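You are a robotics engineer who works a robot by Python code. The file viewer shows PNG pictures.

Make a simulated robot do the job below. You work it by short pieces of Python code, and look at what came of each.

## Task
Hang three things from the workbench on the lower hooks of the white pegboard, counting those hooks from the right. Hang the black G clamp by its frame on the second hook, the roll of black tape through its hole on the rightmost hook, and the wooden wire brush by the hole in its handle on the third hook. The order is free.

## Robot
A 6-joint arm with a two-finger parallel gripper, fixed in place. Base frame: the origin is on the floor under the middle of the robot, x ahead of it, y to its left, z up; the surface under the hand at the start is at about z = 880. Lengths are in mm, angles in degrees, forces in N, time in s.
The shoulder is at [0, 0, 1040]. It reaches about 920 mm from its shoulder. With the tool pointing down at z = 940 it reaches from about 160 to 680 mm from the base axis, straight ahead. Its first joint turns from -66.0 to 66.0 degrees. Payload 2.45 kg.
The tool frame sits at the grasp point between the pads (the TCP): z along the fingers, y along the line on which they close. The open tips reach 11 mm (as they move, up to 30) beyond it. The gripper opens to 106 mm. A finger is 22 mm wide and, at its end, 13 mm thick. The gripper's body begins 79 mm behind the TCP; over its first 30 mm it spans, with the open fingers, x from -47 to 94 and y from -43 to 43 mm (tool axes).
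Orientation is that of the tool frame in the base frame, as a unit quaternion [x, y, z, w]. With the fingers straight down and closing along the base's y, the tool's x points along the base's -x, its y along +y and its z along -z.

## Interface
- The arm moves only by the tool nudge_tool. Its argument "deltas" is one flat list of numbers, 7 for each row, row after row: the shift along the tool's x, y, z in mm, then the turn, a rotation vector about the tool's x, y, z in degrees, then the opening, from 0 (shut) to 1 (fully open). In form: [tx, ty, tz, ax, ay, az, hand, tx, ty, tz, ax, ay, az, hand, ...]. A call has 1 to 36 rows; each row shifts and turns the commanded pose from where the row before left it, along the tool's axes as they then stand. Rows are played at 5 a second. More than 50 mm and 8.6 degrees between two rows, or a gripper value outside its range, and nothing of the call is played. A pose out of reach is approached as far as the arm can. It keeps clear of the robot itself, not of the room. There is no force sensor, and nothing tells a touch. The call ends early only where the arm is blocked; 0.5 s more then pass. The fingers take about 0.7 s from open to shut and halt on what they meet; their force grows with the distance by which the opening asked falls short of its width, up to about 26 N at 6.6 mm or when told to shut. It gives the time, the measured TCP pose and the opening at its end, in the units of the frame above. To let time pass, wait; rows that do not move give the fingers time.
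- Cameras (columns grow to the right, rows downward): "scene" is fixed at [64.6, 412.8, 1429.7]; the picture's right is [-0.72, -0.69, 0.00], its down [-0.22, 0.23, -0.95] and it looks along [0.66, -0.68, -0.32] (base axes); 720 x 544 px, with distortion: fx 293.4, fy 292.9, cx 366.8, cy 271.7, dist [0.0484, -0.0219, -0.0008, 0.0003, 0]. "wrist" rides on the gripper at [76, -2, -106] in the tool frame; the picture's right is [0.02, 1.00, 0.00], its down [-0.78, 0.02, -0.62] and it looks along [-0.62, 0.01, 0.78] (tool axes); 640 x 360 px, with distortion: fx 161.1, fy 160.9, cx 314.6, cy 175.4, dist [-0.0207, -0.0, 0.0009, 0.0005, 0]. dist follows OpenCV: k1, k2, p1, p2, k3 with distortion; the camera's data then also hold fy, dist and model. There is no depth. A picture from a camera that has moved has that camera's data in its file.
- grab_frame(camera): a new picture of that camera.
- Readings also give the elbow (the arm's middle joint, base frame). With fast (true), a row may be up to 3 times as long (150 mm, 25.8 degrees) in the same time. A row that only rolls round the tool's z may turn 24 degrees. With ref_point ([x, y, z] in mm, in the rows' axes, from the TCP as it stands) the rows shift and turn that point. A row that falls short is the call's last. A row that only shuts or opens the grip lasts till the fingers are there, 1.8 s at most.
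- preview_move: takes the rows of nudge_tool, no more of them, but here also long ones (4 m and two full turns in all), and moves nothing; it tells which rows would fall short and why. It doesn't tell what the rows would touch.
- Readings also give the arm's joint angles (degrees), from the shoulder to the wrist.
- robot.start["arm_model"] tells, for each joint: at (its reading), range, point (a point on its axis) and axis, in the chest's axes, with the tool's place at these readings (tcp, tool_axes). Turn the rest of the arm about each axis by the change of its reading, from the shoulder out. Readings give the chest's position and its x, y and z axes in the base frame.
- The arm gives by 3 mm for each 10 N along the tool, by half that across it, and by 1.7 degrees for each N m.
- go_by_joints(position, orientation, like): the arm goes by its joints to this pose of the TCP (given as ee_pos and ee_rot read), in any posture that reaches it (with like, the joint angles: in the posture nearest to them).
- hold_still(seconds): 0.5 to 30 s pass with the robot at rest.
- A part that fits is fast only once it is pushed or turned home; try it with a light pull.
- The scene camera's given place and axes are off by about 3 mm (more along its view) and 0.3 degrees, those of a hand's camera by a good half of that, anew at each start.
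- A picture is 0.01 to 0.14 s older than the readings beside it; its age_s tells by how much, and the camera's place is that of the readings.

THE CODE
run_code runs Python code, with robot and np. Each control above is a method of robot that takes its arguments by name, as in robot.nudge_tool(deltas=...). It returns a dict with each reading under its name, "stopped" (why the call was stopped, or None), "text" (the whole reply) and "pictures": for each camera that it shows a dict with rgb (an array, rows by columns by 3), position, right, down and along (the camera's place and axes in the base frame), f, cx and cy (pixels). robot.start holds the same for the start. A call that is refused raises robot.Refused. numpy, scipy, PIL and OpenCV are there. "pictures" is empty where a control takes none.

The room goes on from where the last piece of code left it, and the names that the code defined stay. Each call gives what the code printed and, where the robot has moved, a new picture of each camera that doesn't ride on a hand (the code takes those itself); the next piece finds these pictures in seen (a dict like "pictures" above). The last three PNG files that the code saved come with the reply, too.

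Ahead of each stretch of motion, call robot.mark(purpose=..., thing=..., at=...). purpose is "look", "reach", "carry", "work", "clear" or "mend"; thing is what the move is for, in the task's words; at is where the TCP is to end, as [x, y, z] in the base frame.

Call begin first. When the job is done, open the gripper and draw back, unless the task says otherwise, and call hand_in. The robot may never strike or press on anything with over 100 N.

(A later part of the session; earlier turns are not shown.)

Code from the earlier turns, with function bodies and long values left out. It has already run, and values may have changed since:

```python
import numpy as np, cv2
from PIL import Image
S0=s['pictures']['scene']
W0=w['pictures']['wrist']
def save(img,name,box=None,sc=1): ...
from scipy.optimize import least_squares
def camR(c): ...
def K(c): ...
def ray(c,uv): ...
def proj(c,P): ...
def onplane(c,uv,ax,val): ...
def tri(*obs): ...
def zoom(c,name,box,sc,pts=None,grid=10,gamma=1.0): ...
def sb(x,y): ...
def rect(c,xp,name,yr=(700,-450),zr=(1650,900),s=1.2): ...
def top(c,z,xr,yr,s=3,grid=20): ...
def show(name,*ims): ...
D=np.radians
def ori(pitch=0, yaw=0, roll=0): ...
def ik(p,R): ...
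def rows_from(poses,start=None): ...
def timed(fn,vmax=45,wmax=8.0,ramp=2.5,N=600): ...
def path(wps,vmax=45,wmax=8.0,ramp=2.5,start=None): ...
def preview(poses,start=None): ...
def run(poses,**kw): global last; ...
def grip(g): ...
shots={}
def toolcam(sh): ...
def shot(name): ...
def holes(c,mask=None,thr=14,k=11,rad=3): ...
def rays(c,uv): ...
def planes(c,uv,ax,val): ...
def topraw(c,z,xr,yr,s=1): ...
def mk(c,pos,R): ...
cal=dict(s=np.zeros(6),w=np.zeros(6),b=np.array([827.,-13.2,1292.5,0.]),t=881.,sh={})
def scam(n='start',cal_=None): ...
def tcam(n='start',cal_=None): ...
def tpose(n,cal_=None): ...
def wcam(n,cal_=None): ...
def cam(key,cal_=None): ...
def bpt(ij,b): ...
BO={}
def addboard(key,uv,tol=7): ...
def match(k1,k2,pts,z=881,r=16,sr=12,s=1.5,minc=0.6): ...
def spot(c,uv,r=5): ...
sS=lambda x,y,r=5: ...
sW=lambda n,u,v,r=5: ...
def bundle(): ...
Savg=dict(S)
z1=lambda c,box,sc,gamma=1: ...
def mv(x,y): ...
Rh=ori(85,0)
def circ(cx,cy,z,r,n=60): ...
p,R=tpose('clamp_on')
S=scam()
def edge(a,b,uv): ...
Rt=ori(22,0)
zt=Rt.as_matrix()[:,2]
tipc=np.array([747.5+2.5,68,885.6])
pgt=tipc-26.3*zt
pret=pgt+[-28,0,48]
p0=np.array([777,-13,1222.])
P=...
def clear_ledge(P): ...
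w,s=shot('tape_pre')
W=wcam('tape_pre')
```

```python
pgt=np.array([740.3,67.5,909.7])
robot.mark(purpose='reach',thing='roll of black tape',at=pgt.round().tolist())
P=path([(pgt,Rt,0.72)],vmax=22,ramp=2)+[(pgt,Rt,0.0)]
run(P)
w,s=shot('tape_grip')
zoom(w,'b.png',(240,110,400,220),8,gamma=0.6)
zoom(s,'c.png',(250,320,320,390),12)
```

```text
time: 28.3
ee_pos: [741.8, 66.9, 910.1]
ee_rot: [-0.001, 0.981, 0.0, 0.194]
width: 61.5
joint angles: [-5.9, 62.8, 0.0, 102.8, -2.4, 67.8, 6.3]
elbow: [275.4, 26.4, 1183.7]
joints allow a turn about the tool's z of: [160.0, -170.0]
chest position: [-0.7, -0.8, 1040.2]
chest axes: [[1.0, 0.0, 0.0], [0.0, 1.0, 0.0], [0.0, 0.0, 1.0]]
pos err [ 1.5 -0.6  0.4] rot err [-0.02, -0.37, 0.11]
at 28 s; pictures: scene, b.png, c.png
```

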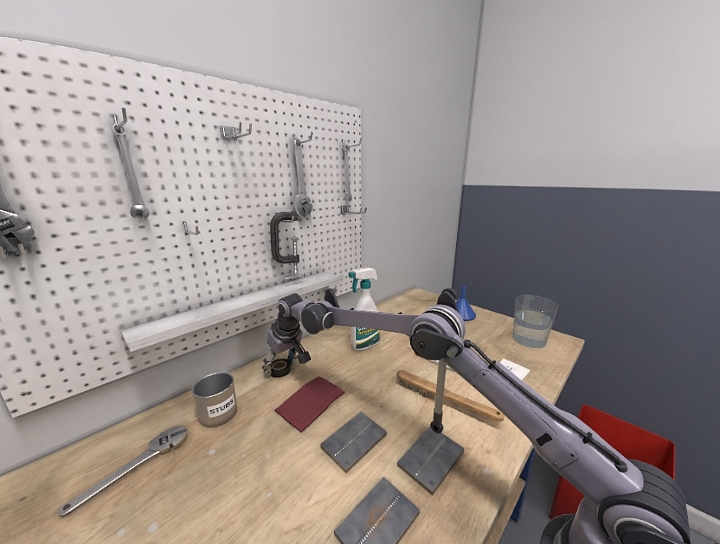

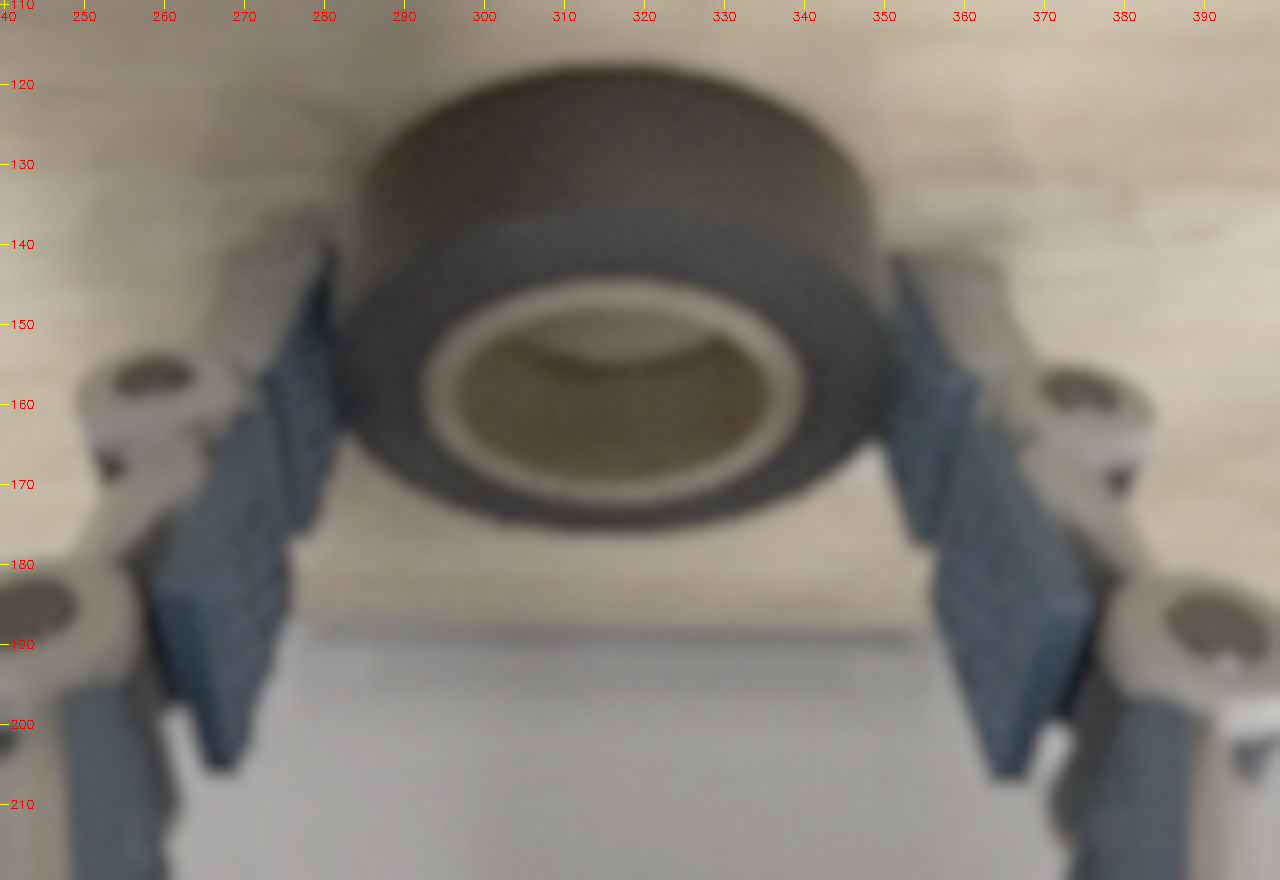

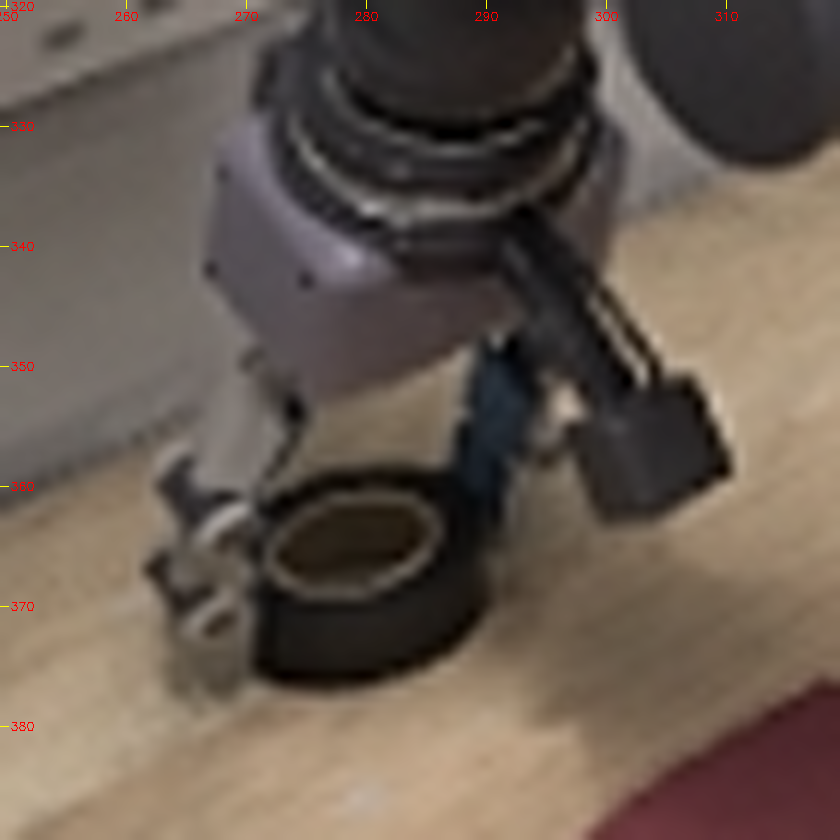

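```python
shots['clamp_on']['cp']=shots['clamp_on']['cp']+[0,0,1.8]
h=holes(shots['clamp_rel']['w'],k=19,rad=5);h=h[(h[:,1]<260)&((h[:,0]<185)|(h[:,0]>445))];addboard('clamp_rel',h,3.5)
# close views: only the sharper, farther holes
for n in('clamp_on','clamp_rel'):
    uv,ij=BO[n];ok=uv[:,1]>120;BO[n]=(uv[ok],ij[ok])
h=holes(shots['tape_pre']['w'],k=17,rad=5);h=h[(h[:,1]>240)&(h[:,1]<310)&((h[:,0]<175)|(h[:,0]>455))];addboard('tape_pre',h,4)
import io,contextlib
with contextlib.redirect_stdout(io.StringIO()) as f: bundle()
o=f.getvalue().split('\n');print('\n'.join(o[:8]),o[-3:],cal)
z2=lambda c,box,sc,pts=None,gamma=1:(zoom(c,'/tmp/t.png',box,sc,pts=pts,grid=10,gamma=gamma),np.array(Image.open('/tmp/t.png')))[1]
show('a.png',z2(shots['clamp_on']['w'],(20,180,150,285),7),z2(shots['clamp_on']['w'],(465,180,560,285),7))
show('b.png',z2(shots['clamp_hook_pre2']['w'],(85,135,180,205),8),z2(shots['clamp_hook_pre2']['w'],(435,135,510,205),8))
```

```text
clamp_rel 170 offset [ 0.64 -0.31]
tape_pre 21 offset [-1.54 -0.28]
S 594 rms [0.35 0.23] [0.03 0.02]
clamp_hook_pre 301 rms [0.44 0.33] [0.04 0.02]
clamp_pre 7 rms [0.31 0.23] [-0.05  0.09]
start 74 rms [0.19 0.14] [0.02 0.03]
clamp_hook_pre2 184 rms [0.38 0.29] [-0.   -0.01]
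clamp_on 149 rms [0.46 0.3 ] [0.01 0.03]
clamp_rel 124 rms [0.47 0.26] [0.02 0.02]
tape_pre 21 rms [0.71 0.23] [ 0.11 -0.02] ["{'s': array([ 0.08, -1.22, -1.78, -0.06, -0.04, -0.02]), 'w': array([-0.92, -1.63, -0.32, -0.14, -0.15,  0.08]), 'b': array([ 826.39,  -14.63, 1292.38,    0.  ]), 't': np.float64(879.8947610721406), 'sh': {'clamp_grip': array([ 0.49, -0.  , -0.42, -0.08, -0.02, -0.04]), 'clamp_hook_pre': array([-0.84,  0.45, -0.21,  0.11,  0.08,  0.02]), 'clamp_hook_pre2': array([ 0.31, -0.26, -0.56, -0.13,  0.11,  0.06]), 'clamp_on': array([ 0.2 , -0.06,  0.2 , -0.1 , -0.09, -0.03]), 'clamp_pre': array([-0.91, -0.48,  0.25,  0.05,  0.02, -0.02]), 'clamp_rel': array([ 0.47, -0.01,  0.35,  0.15, -0.02, -0.03]), 'start': array([ 0.46,  0.41,  0.17,  0.01, -0.01,  0.02]), 'tape_pre': array([-0.81,  0.01,  0.15,  0.01, -0.07,  0.06])}} sd [0.79 1.11 1.14 0.03 0.08 0.08 0.35 0.38 0.47 0.05 0.06 0.06 0.45 0.44", ' 0.41 0.06 0.59]', ''] {'s': array([ 0.08, -1.22, -1.78, -0.06, -0.04, -0.02]), 'w': array([-0.92, -1.63, -0.32, -0.14, -0.15,  0.08]), 'b': array([ 826.39,  -14.63, 1292.38,    0.  ]), 't': np.float64(879.8947610721406), 'sh': {'clamp_grip': array([ 0.49, -0.  , -0.42, -0.08, -0.02, -0.04]), 'clamp_hook_pre': array([-0.84,  0.45, -0.21,  0.11,  0.08,  0.02]), 'clamp_hook_pre2': array([ 0.31, -0.26, -0.56, -0.13,  0.11,  0.06]), 'clamp_on': array([ 0.2 , -0.06,  0.2 , -0.1 , -0.09, -0.03]), 'clamp_pre': array([-0.91, -0.48,  0.25,  0.05,  0.02, -0.02]), 'clamp_rel': array([ 0.47, -0.01,  0.35,  0.15, -0.02, -0.03]), 'start': array([ 0.46,  0.41,  0.17,  0.01, -0.01,  0.02]), 'tape_pre': array([-0.81,  0.01,  0.15,  0.01, -0.07,  0.06])}}
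at 28 s; pictures: a.png, t.png, b.png
```

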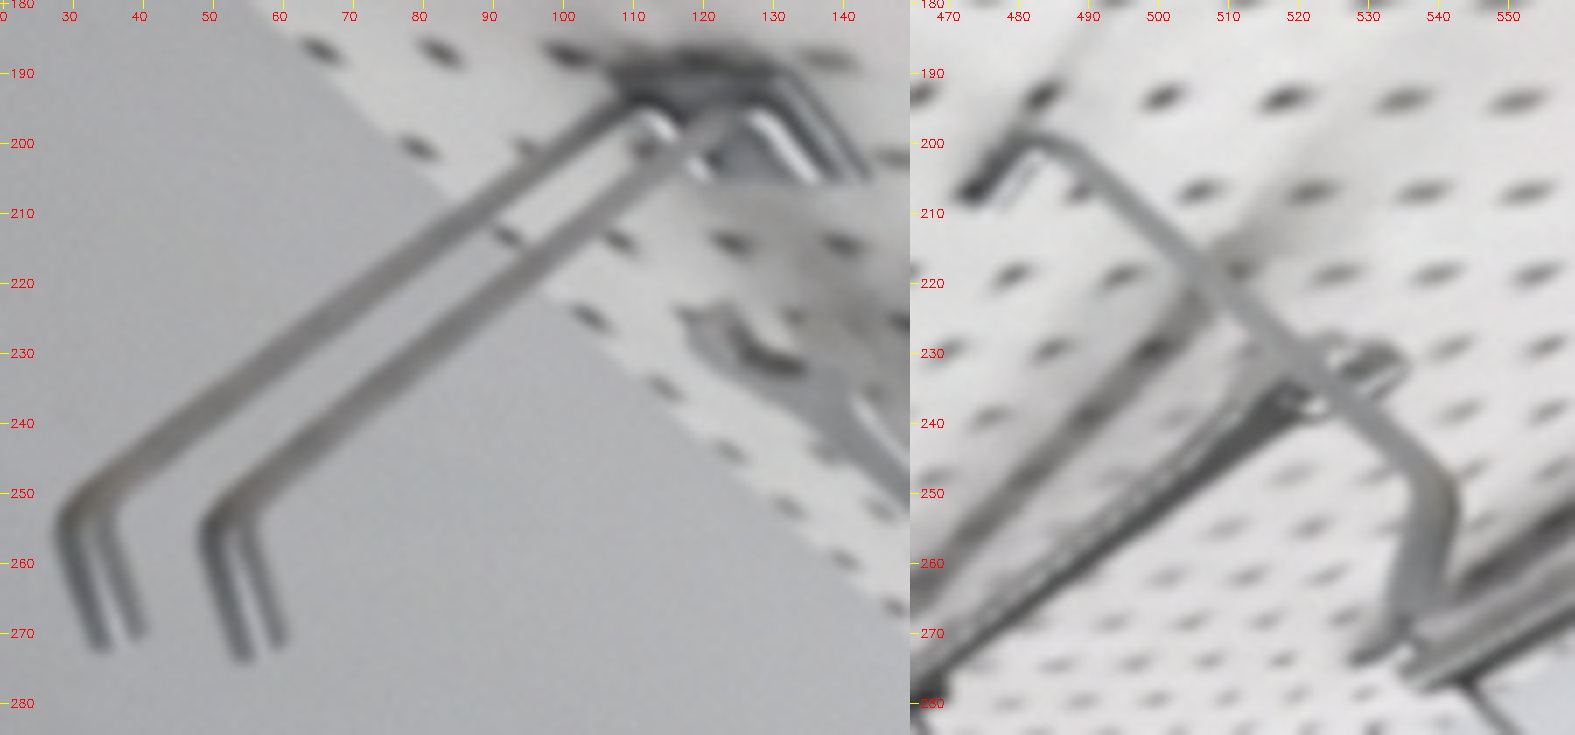

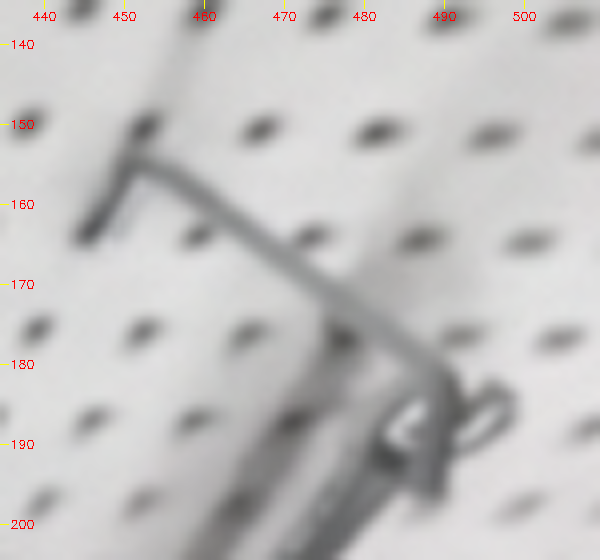

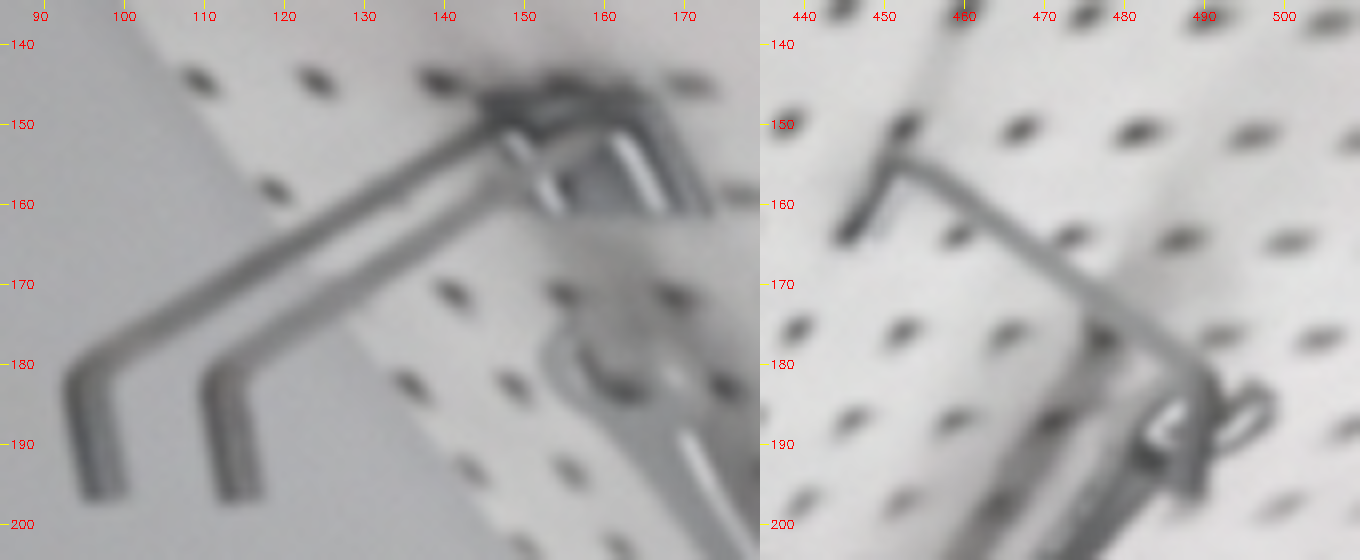

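```python
A,B,C=wcam('clamp_hook_pre'),wcam('clamp_hook_pre2'),wcam('clamp_on');S=scam()
for k,obs in {'1a tip':[(A,(122.8,194.3)),(B,(114.5,197.3)),(C,(57,273))],'1b tip':[(A,(106.6,194.1)),(B,(97.6,197.1)),(C,(36.7,271.7))],
 '1a bend':[(A,(120.8,180)),(B,(112,181.5)),(C,(51.3,253.5))],'1b bend':[(A,(104.2,179.8)),(B,(95,181.3)),(C,(30.8,252.5))],
 '3 tip':[(A,(483.7,192.9)),(B,(488,197)),(C,(533,273.3))],'3 bend':[(A,(485.8,179.3)),(B,(490,181.5)),(C,(540,250))]}.items(): print(k,*tri(*obs))
def side(c,y,xr,zr,s=8,grid=10,gamma=1):
    xs=np.arange(xr[0],xr[1],1/s);zs=np.arange(zr[1],zr[0],-1/s)
    X,Z=np.meshgrid(xs,zs);uv=proj(c,np.c_[X.ravel(),np.full(X.size,y),Z.ravel()]).reshape(*X.shape,2).astype(np.float32)
    im=cv2.remap(c['rgb'],uv[...,0],uv[...,1],cv2.INTER_CUBIC).copy();im=(255*(im/255.)**gamma).astype(np.uint8);ov=im.copy()
    for x in range(int(np.ceil(xr[0]/grid))*grid,xr[1],grid):
        a=int((x-xr[0])*s);cv2.line(ov,(a,0),(a,im.shape[0]),(0,255,255),1)
        for I in(im,ov):cv2.putText(I,str(x),(a+2,12),0,0.4,(255,0,0),1)
    for z in range(int(np.ceil(zr[0]/grid))*grid,zr[1],grid):
        a=int((zr[1]-z)*s);cv2.line(ov,(0,a),(im.shape[1],a),(0,255,255),1)
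        for I in(im,ov):cv2.putText(I,str(z),(2,a-2),0,0.4,(255,0,0),1)
    return cv2.addWeighted(im,0.7,ov,0.3,0)
Image.fromarray(np.vstack([side(c,214,(730,830),(1290,1330),10) for c in (C,wcam('clamp_rel'),B)])).save('a.png')
Image.fromarray(np.vstack([side(c,-259.5,(725,830),(1290,1330),10) for c in (C,B)])).save('b.png')
```

```text
1a tip [ 732.54 -256.61 1320.16] [0.22 0.33 0.49]
1b tip [ 732.61 -278.72 1320.35] [0.22 0.33 0.39]
1a bend [ 742.25 -259.42 1304.02] [0.58 0.45 0.19]
1b bend [ 742.1  -281.37 1303.97] [0.49 0.41 0.15]
3 tip [ 733.18  198.85 1312.72] [2.28 1.28 3.56]
3 bend [ 749.89  212.18 1301.38] [0.97 0.87 0.75]
at 28 s; pictures: a.png, b.png
```

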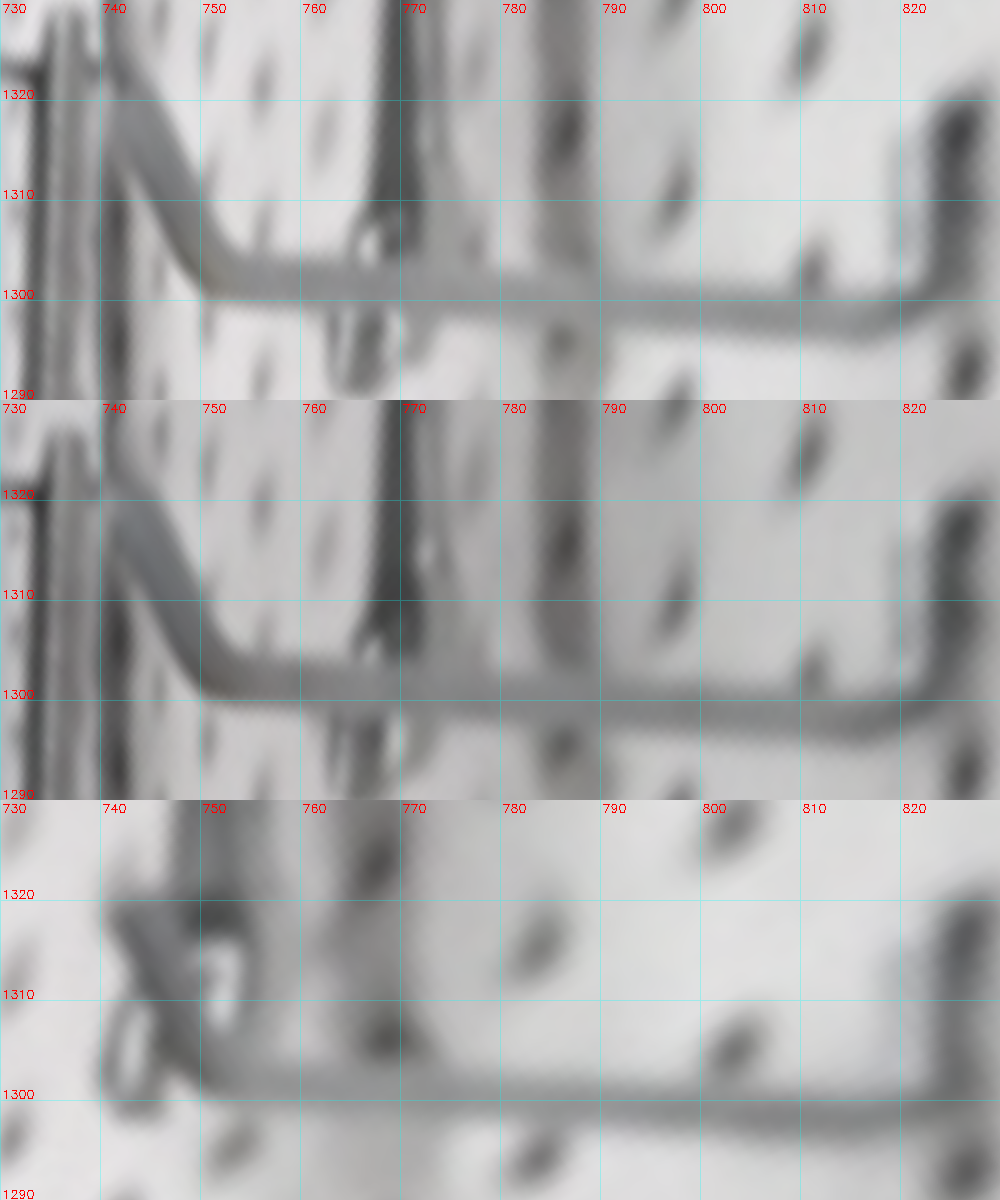

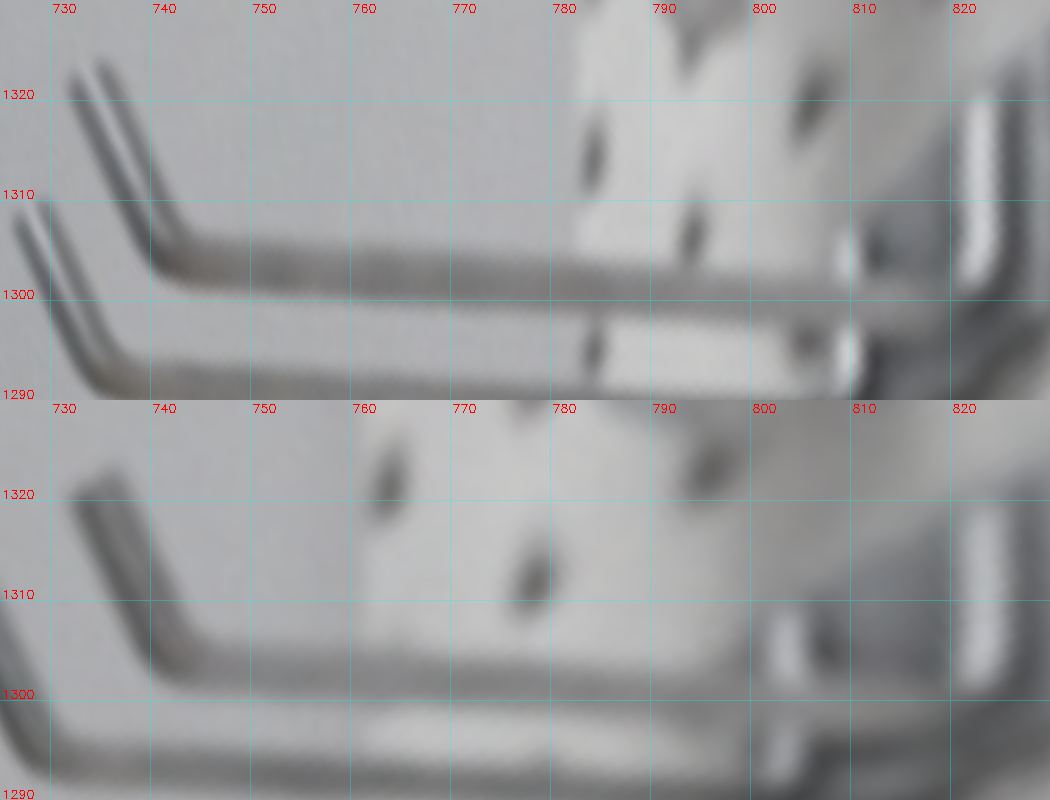

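```python
def ringfit(n,c0,a0,show_=None):
    # fit the pale core ring (radius 18.6) on the face toward the hand, in the tool frame
    T=tcam(n);g=cv2.GaussianBlur(shots[n]['w']['rgb'][...,0].astype(np.float32),(0,0),0.6)
    from scipy.ndimage import map_coordinates
    from scipy.optimize import minimize
    th=np.linspace(0,2*np.pi,90,endpoint=False)
    def pts(x,r):
        ax=np.array([-np.sin(D(x[3])),0,-np.cos(D(x[3]))]);e1=np.array([0,1.,0]);e2=np.cross(e1,ax)
        return x[:3]+9.5*ax+r*(np.outer(np.cos(th),e1)+np.outer(np.sin(th),e2))
    def f(x):
        I=lambda r:map_coordinates(g,proj(T,pts(x,r))[:,::-1].T,order=3)
        return -(I(18.6)-I(23)).mean()
    so=minimize(f,np.r_[c0,a0],method='Nelder-Mead',options=dict(initial_simplex=np.r_[c0,a0]+np.vstack([np.zeros(4),np.eye(4)*1.5]),xatol=.02))
    return so.x,proj(T,pts(so.x,18.6))
x,pp=ringfit('tape_grip',[1.6,0,21.3],22);print('tape in tool',x)
ctape=np.array([1.6,x[1],21.3]);atape=22.3
Y1=-269.3
def tape_pose(cx,cz,e,g=0.0):
    R=ori(atape+90-e);return (np.array([cx,Y1,cz])-R.apply(ctape),R,g)
pre=tape_pose(733.7-24*np.cos(D(45)),1321.5+24*np.sin(D(45))-2,38)
fin=tape_pose(785,1293,4);print(pre[0],ik(*pre[:2]),fin[0],ik(*fin[:2]))
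robot.mark(purpose='carry',thing='roll of black tape',at=fin[0].round().tolist())
P=path([((716,67,955),ori(23),0),((655,42,1120),ori(44),0),((650,-95,1290),ori(64),0),pre],vmax=40,wmax=7,ramp=4)
preview(P);print(clear_ledge(P).round())
for p,R,g in P[::2]: print(p,ik(p,R),(p+R.apply([102,0,-120])))
```

```text
tape in tool [ 0.59 -0.17 21.56 21.05]
[ 696.66 -269.13 1343.77] [ 29.32  36.33  66.77  60.15  32.93 -64.28 578.99] [ 764.27 -269.13 1287.83] [  26.09   46.56   97.52  126.95   31.49 -122.67  541.73]
21 rows; max step 37.9 5.5
every row is in reach
[ 26.  28.  32.  34.  52.  73.  62.  63.  70.  90. 109. 131. 152. 172.
 186. 197. 205. 210. 212. 213. 213.]
[737.94  67.49 913.8 ] [ -5.9   62.07 102.6   -2.38  68.11   6.36 562.91] [598.39  67.49 986.83]
[719.78  67.14 947.04] [ -6.06  54.87 102.85  -2.53  67.39   6.57 548.27] [ 579.32   67.14 1018.28]
[ 689.58   62.96 1011.15] [ -6.16  41.33 102.75  -3.26  62.19   6.97 515.99] [ 543.2    62.96 1069.26]
[ 662.16   51.35 1080.71] [ -5.62  27.17 102.    -4.45  51.77   7.16 476.76] [ 507.66   51.35 1111.26]
[ 653.5    29.79 1152.34] [ -3.51  18.84  96.18  -3.85  42.36   5.21 468.68] [ 496.09   29.79 1157.48]
[ 651.32  -11.22 1215.79] [  1.38  14.63  89.18   1.95  35.21  -2.39 477.66] [ 494.47  -11.22 1201.58]
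[ 650.17  -64.59 1269.35] [  8.13  13.17  83.05  14.35  29.95 -16.45 492.03] [ 495.81  -64.59 1238.11]
[ 653.42 -129.61 1307.43] [ 16.22  15.13  78.96  33.13  28.02 -36.48 509.47] [ 502.97 -129.61 1260.86]
[ 672.06 -198.52 1332.37] [ 23.43  23.04  74.25  49.39  29.72 -53.33 541.18] [ 525.57 -198.52 1274.54]
[ 690.37 -251.32 1342.31] [ 27.96  32.35  69.16  57.92  32.06 -62.02 569.35] [ 546.48 -251.32 1278.29]
[ 696.66 -269.13 1343.77] [ 29.32  36.33  66.77  60.15  32.93 -64.28 578.99] [ 553.53 -269.13 1278.05]
at 28 s; pictures: scene
```

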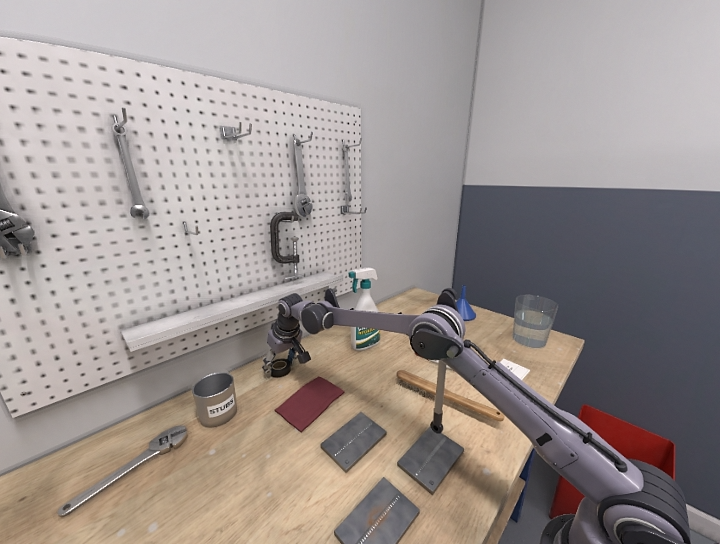

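```python
run(P)
w,s=shot('tape_hook_pre')
W=wcam('tape_hook_pre')
save(w['rgb'],'a.png',sc=2)
H1=lambda y:np.array([[820,y,1298.7],[741.7,y,1304],[733.7,y,1321.5]])
x,pp=ringfit('tape_hook_pre',[0.6,0,21.5],21);print('tape in tool',x)
zoom(w,'b.png',(250,50,390,200),7,gamma=0.8,pts=np.vstack([proj(W,H1(-258.3)),proj(W,H1(-280.3)),pp[::6]]))
zoom(s,'c.png',(325,165,425,245),12)
```

```text
time: 32.9
ee_pos: [696.9, -269.7, 1342.0]
ee_rot: [0.0, 0.798, 0.001, 0.602]
width: 61.5
joint angles: [29.4, 36.6, 0.0, 66.6, 59.9, 33.2, -64.0]
elbow: [163.9, -89.7, 1291.5]
joints allow a turn about the tool's z of: [230.0, -100.0]
chest position: [-0.7, -0.8, 1040.2]
chest axes: [[1.0, 0.0, 0.0], [0.0, 1.0, 0.0], [0.0, 0.0, 1.0]]
pos err [ 0.24 -0.57 -1.77] rot err [0.09, 0.24, 0.07]
tape in tool [ 1.54 -0.24 20.11 21.66]
at 33 s; pictures: scene, a.png, b.png, c.png
```

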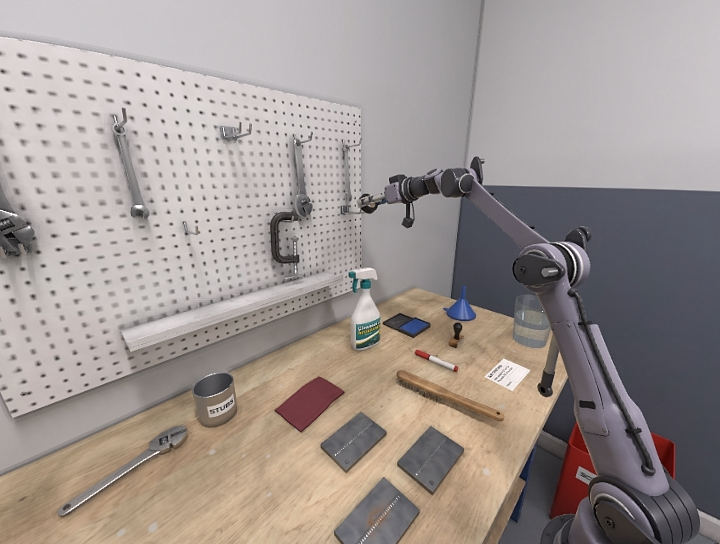

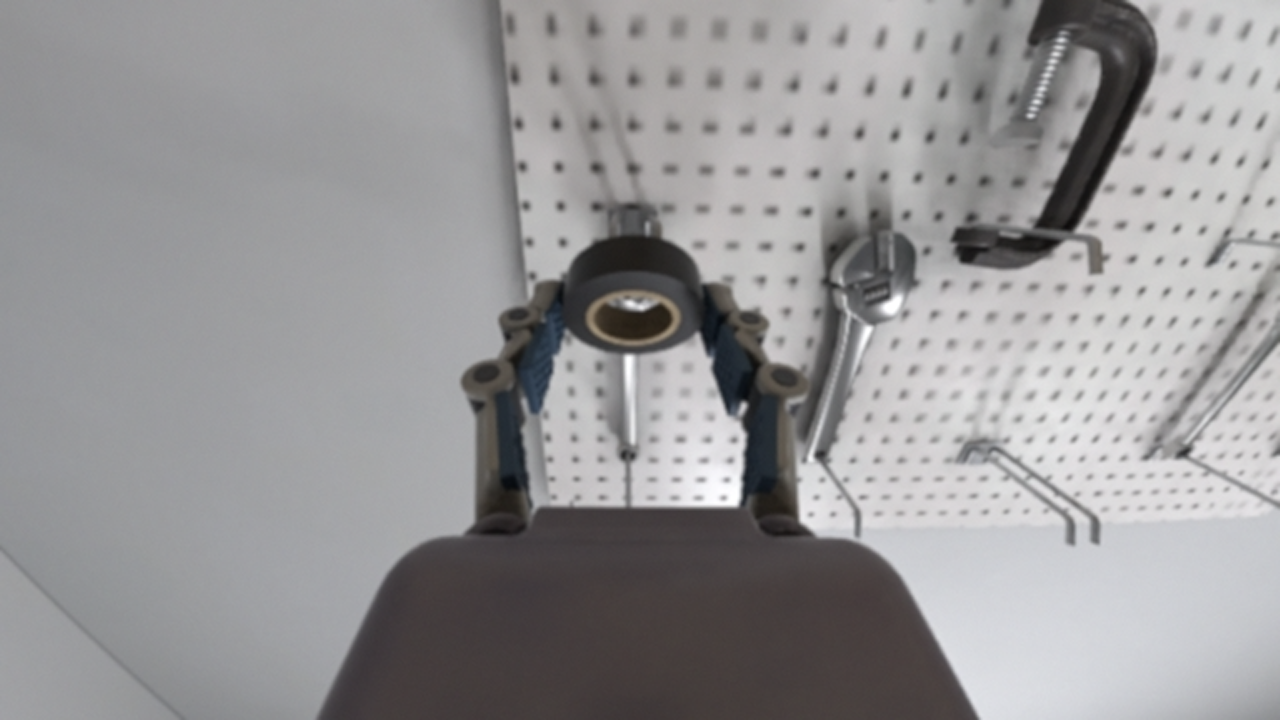

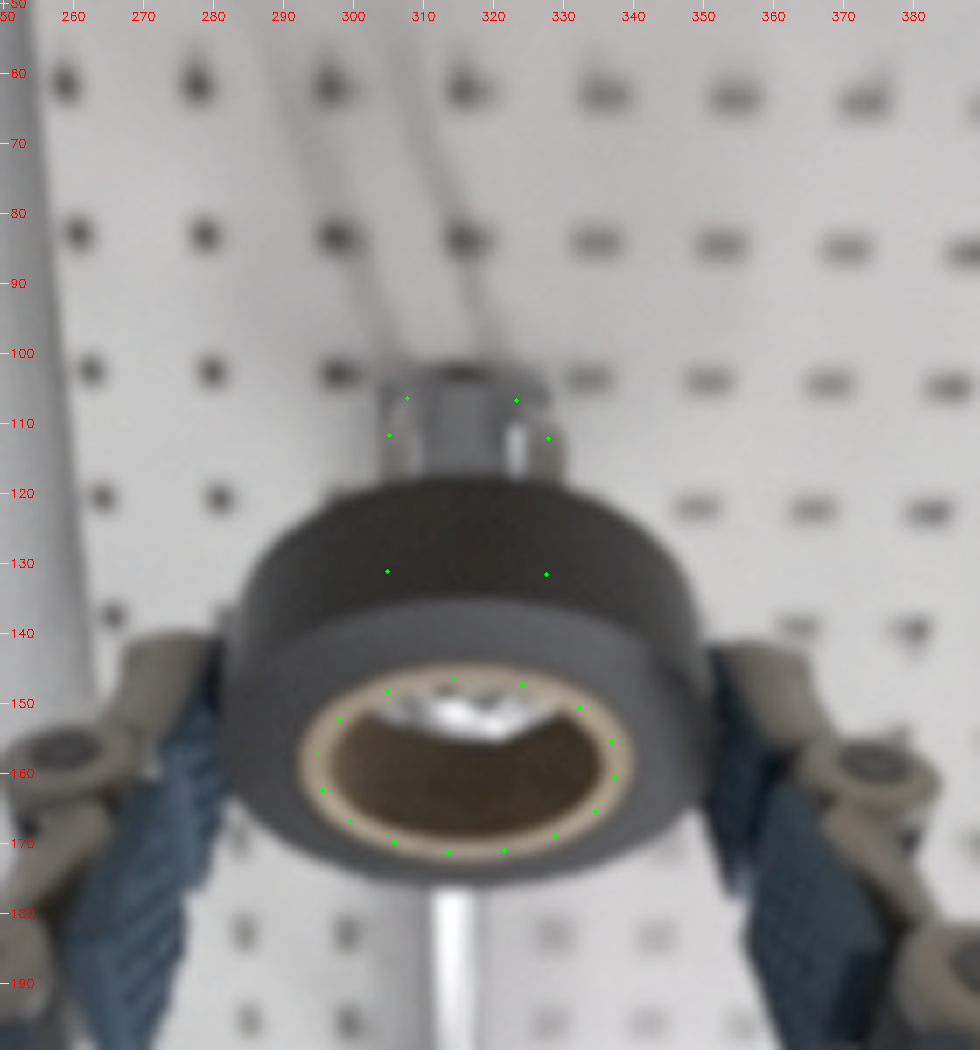

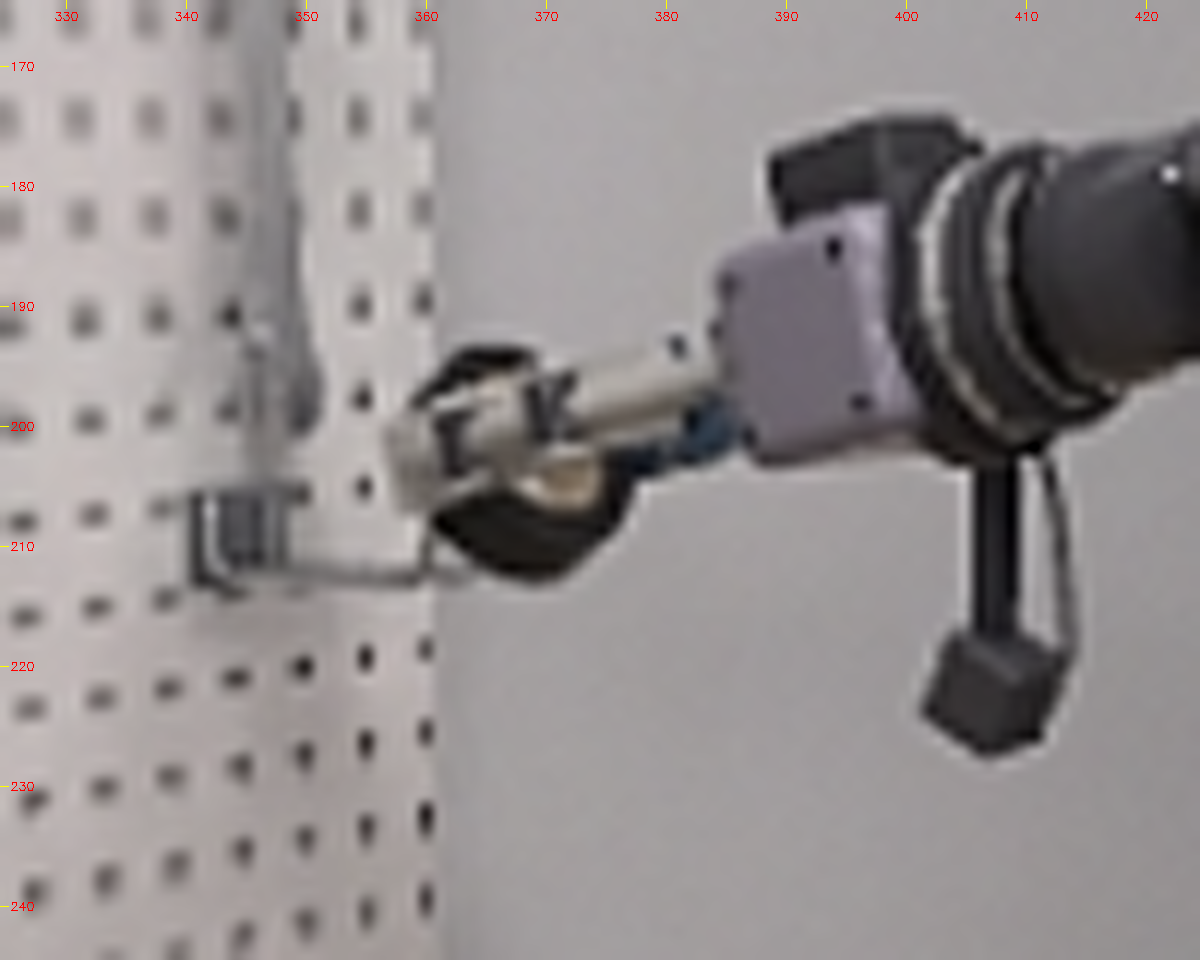

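```python
h=holes(shots['tape_hook_pre']['w'],k=17,rad=4);h=h[(h[:,1]<235)&(h[:,1]>50)&(h[:,0]>255)];addboard('tape_hook_pre',h,3.5)
with contextlib.redirect_stdout(io.StringIO()) as f: bundle()
print(f.getvalue().split('\n')[8],cal['w'],cal['b'],cal['sh']['tape_hook_pre'])
T=tcam('tape_hook_pre')
def tapeedges(x):
    ax=np.array([-np.sin(D(x[2])),0,-np.cos(D(x[2]))]);ax[0]*=-1 if False else 1
    return ax
# axis toward the hand, in the tool frame: world +z at the grasp
print('axis at grasp',Rt.inv().apply([0,0,1]))
def vs(x):
    a=np.array([-np.sin(D(x[2])),0,-np.cos(D(x[2]))]);e=np.array([np.cos(D(x[2])),0,-np.sin(D(x[2]))]);c=np.array([x[0],0,x[1]])
    P=[c-9.5*a+30.6*e,c+9.5*a+30.6*e,c+9.5*a+20.8*e,c+9.5*a+16.4*e,c-9.5*a-16.4*e,c+9.5*a-16.4*e,c+9.5*a-20.8*e,c+9.5*a-30.6*e]
    wd=proj(T,[c+9.5*a+[0,20.8,0],c+9.5*a-[0,20.8,0]])
    return np.r_[proj(T,P)[:,1],wd[1,0]-wd[0,0] if wd[1,0]>wd[0,0] else wd[0,0]-wd[1,0]]
for nm,obs in [('grip',[117.5,135.5,144.2,147.3,154.6,170,172.5,176.2,47.3]),('now',[117.4,135,144.3,147.3,155.5,169.7,172.3,176.3,47.6])]:
    so=least_squares(lambda x:vs(x)-obs,[1,21,22]);print(nm,so.x,so.fun)
show('a.png',z2(shots['tape_grip']['w'],(275,110,360,185),9,gamma=0.7),z2(shots['tape_hook_pre']['w'],(275,110,360,185),9,gamma=0.7))
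```

```text
tape_hook_pre 233 offset [-0.84  1.54]
tape_hook_pre 233 rms [0.36 0.33] [ 0.01 -0.01] [-0.88 -1.64 -0.42 -0.15 -0.12  0.09] [ 826.36  -14.66 1292.46    0.  ] [-0.12  0.08 -1.32  0.07  0.19  0.05]
axis at grasp [-0.37  0.   -0.93]
grip [ 0.47 22.34 21.3 ] [-0.17 -0.3   0.05  0.64 -0.39 -0.22 -0.37  0.78 -0.32]
now [ 0.44 22.3  20.81] [-0.16 -0.09 -0.23  0.49 -1.09  0.21 -0.01  0.9  -0.59]
at 33 s; pictures: t.png, a.png
```

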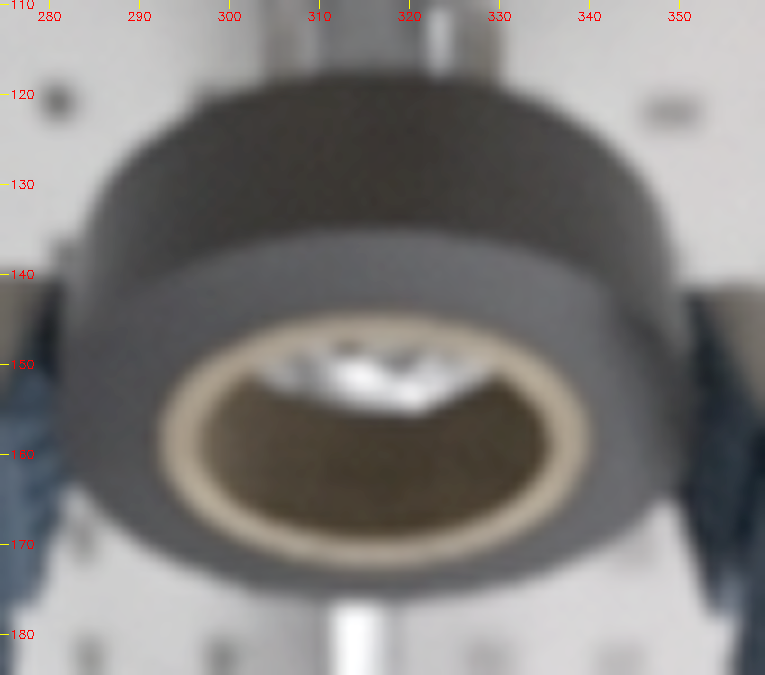

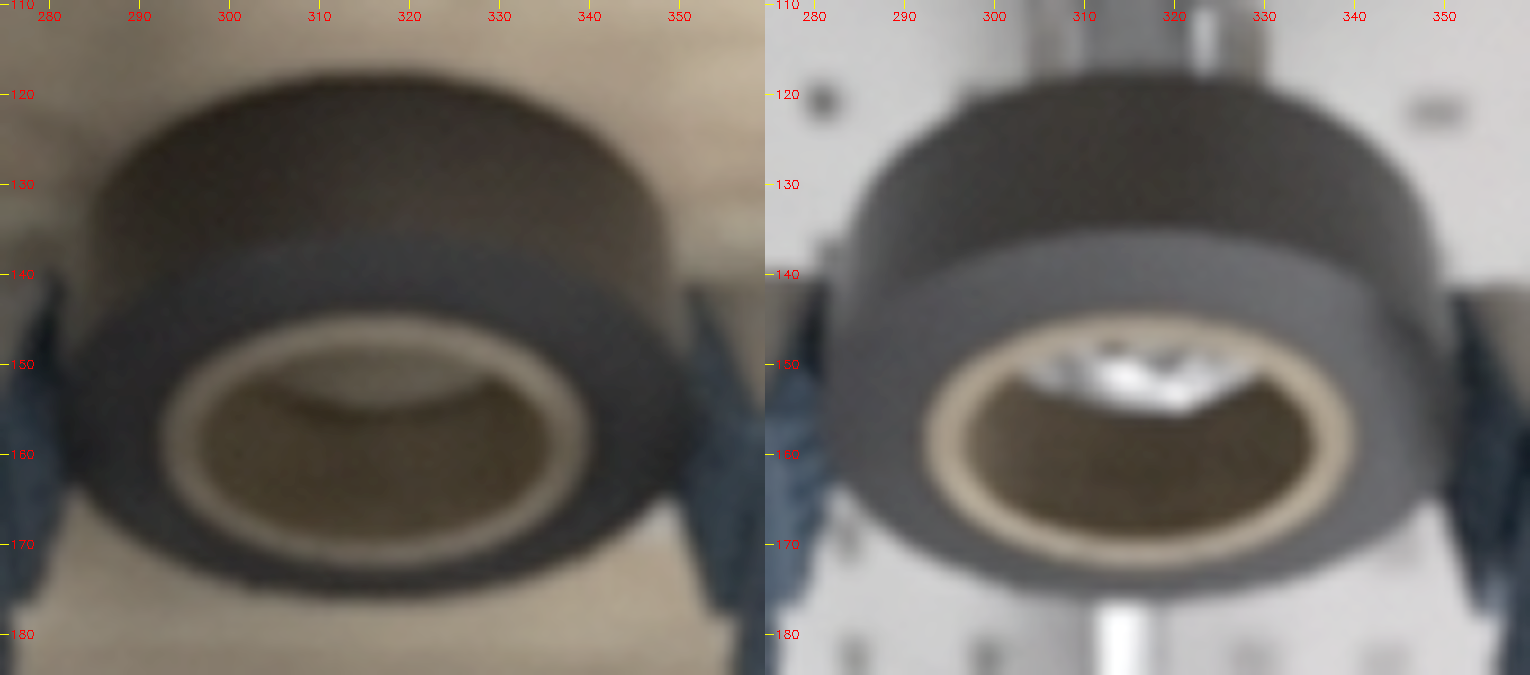

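```python
ctape=np.array([0.6,-0.2,22.0]);atape=21.7;Y1=-269.1
def polyl(pts,n=400):
    pts=np.array(pts,float);t=np.r_[0,np.cumsum(np.linalg.norm(np.diff(pts,axis=0),axis=1))];s=np.linspace(0,t[-1],n)
    return np.c_[np.interp(s,t,pts[:,0]),np.interp(s,t,pts[:,1])],s
wire1,s1_=polyl([[733.7,1321.5],[741.7,1304],[820,1298.7]])
def span(wire,c,e,half):
    u=np.array([-np.cos(D(e)),np.sin(D(e))]);v=np.array([np.sin(D(e)),np.cos(D(e))]);d=wire-c;m=np.abs(d@u)<=half
    return ((d@v)[m].min(),(d@v)[m].max()) if m.any() else (0,0),v
keys=[]
for sarc,e in [(-8,39),(2,40),(11,37),(19,28),(27,16),(38,6)]:
    c=wire1[0]+(-sarc)*np.array([-np.cos(D(50)),np.sin(D(50))]) if sarc<0 else wire1[np.searchsorted(s1_,sarc)].copy()
    (lo,hi),v=span(wire1,c,e,10.5);c=c+v*(lo+hi)/2;keys.append((c[0],c[1],e));print(c,e,(hi-lo)/2)
keys+=[(778,1298,4),(786,1293.3,4)]
def tp(cx,cz,e):
    p,R,g=tape_pose(cx,cz,e);return p+[0,0,1.2],R,g
P=path([tp(*k) for k in keys],vmax=9,wmax=3.6,ramp=2)
for p,R,g in P:
    c=(p-[0,0,1.2]+R.apply(ctape))[[0,2]];z=R.as_matrix()[:,2];e=atape+90-np.degrees(np.arctan2(z[0],-z[2]))
    print(c,round(e,1),np.array(span(wire1,c,e,10)[0]),ik(p,R)[[3,4,5,6]])
preview(P)
```

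```text
[ 727.19 1325.93] 39 0.6541407758161755
[ 733.33 1317.96] 40 2.945022015787347
[ 738.7  1312.03] 37 4.551727371389315
[ 743.48 1307.59] 28 3.965323529991756
[ 749.7  1303.74] 16 1.9295349645987951
[ 760.62 1302.72] 6 0.38189320943476524
[ 719.26 1334.51] 37.7 [0 0] [ 59.62  32.96 -63.81 580.  ]
[ 723.85 1329.73] 38.4 [0 0] [ 58.12  33.06 -62.47 582.75]
[ 729.56 1322.97] 39.5 [-1.29  1.5 ] [ 56.18  33.26 -60.74 586.03]
[ 734.88 1316.1 ] 39.6 [-3.52  3.4 ] [ 55.69  33.11 -60.25 586.12]
[ 739.26 1311.41] 36.3 [-4.47  4.47] [ 61.14  31.58 -64.85 575.44]
[ 741.33 1309.29] 32.9 [-4.19  4.13] [ 67.41  30.31 -70.24 564.9 ]
[ 742.8 1308.1] 29.4 [-4.07  3.89] [ 74.1   29.35 -76.06 555.28]
[ 744.51 1306.78] 26.0 [-3.69  3.37] [ 81.11  28.69 -82.19 546.67]
[ 746.13 1305.51] 22.5 [-3.05  2.85] [ 88.34  28.37 -88.54 539.02]
[ 747.86 1304.43] 19.0 [-2.39  2.12] [ 95.63  28.38 -94.95 532.64]
[ 750.   1303.67] 15.6 [-1.88  1.79] [ 102.85   28.72 -101.31  527.86]
[ 752.48 1303.55] 12.1 [-1.69  1.15] [ 109.87   29.38 -107.48  524.84]
[ 755.75 1303.54] 8.6 [-1.32  0.33] [ 116.59   30.33 -113.36  523.75]
[ 762.24 1302.31] 5.6 [-0.01  0.6 ] [ 122.27   31.27 -118.36  526.37]
[ 770.45 1300.41] 4.4 [1.54 1.73] [ 124.64   31.49 -120.5   531.94]
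[ 778.58 1297.74] 4.0 [3.73 3.77] [ 125.69   31.41 -121.51  537.67]
[ 784.21 1294.52] 4.0 [6.57 6.61] [ 125.91   31.22 -121.77  541.33]
[ 786.  1293.3] 4.0 [7.66 7.71] [ 125.98   31.16 -121.86  542.44]
18 rows; max step 8.7 3.5
every row is in reach
at 33 s; pictures: scene
```

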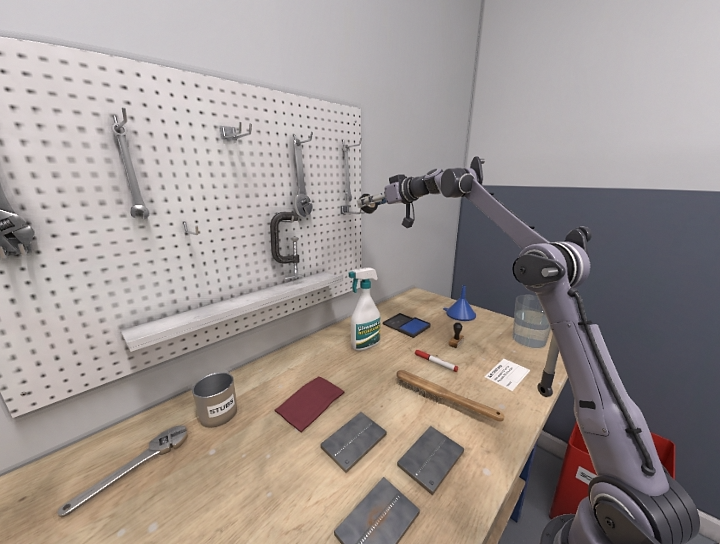

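```python
S=scam();W=wcam('start')
for k,a,b in [('collar',(365.5,284),(280,210)),('back tip',(377.3,279.5),(269.5,210.5)),('back top',(374,268.3),(269.5,222.5)),('nozzle',(351,274),(293,222))]: print(k,*tri((S,a),(W,b)))
p,R,g=P[-1]
for q in ([102,0,-120],[90,0,-90],[76,0,-150],[30,0,-150],[35,0,-226]): print(q,p+R.apply(q))
show('a.png',z2(S0,(340,258,390,300),14),z2(W0,(260,195,310,237),14))
```

```text
collar [ 658.45 -201.99 1096.16] [1.96 1.96]
back tip [ 642.3  -236.15 1108.56] [0.9 0.9]
back top [ 653.58 -230.06 1147.27] [3.97 3.97]
nozzle [ 668.91 -150.4  1139.92] [1.55 1.55]
[102, 0, -120] [ 681.55 -268.9  1154.73]
[90, 0, -90] [ 706.48 -268.9  1175.28]
[76, 0, -150] [ 645.07 -268.9  1170.38]
[30, 0, -150] [ 631.08 -268.9  1214.2 ]
[35, 0, -226] [ 560.2  -268.9  1186.33]
at 33 s; pictures: t.png, a.png
```

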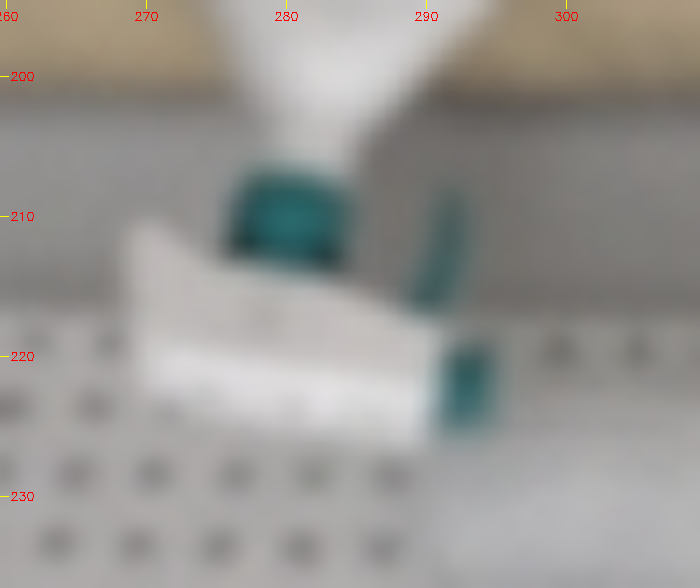

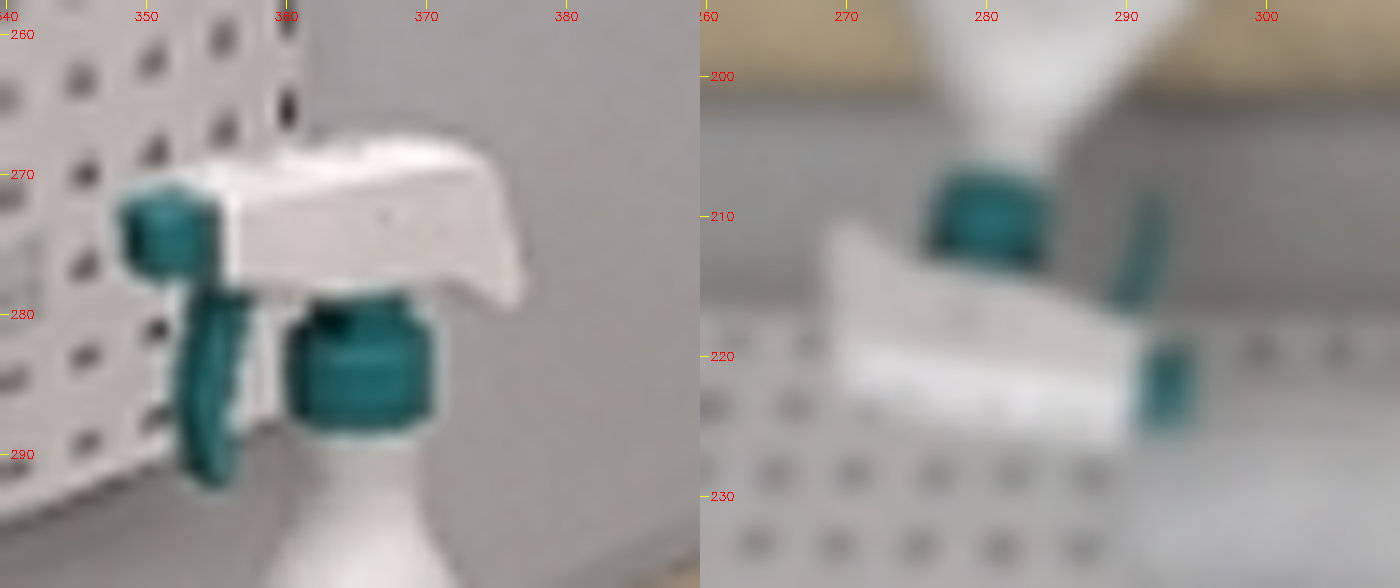

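```python
keys=keys[:5]+[(760.6,1302.7,10),(778,1298.5,8),(786,1293.8,8)]
P=path([tp(*k) for k in keys],vmax=9,wmax=3.6,ramp=2)
robot.mark(purpose='carry',thing='roll of black tape',at=P[-1][0].round().tolist())
run(P)
w,s=shot('tape_on')
save(w['rgb'],'a.png',sc=2)
zoom(w,'b.png',(250,100,390,250),7,gamma=0.8)
zoom(s,'c.png',(325,185,425,285),10)
```

```text
time: 36.6
ee_pos: [764.8, -267.8, 1290.3]
ee_rot: [-0.001, 0.618, -0.001, 0.786]
width: 61.5
joint angles: [26.2, 45.0, 0.0, 94.7, 118.6, 29.4, -115.6]
elbow: [198.4, -97.8, 1258.6]
joints allow a turn about the tool's z of: [280.0, -50.0]
chest position: [-0.7, -0.8, 1040.2]
chest axes: [[1.0, 0.0, 0.0], [0.0, 1.0, 0.0], [0.0, 0.0, 1.0]]
pos err [ 0.32  1.1  -0.07] rot err [-0.16, 0.05, -0.02]
at 37 s; pictures: scene, a.png, b.png, c.png
```

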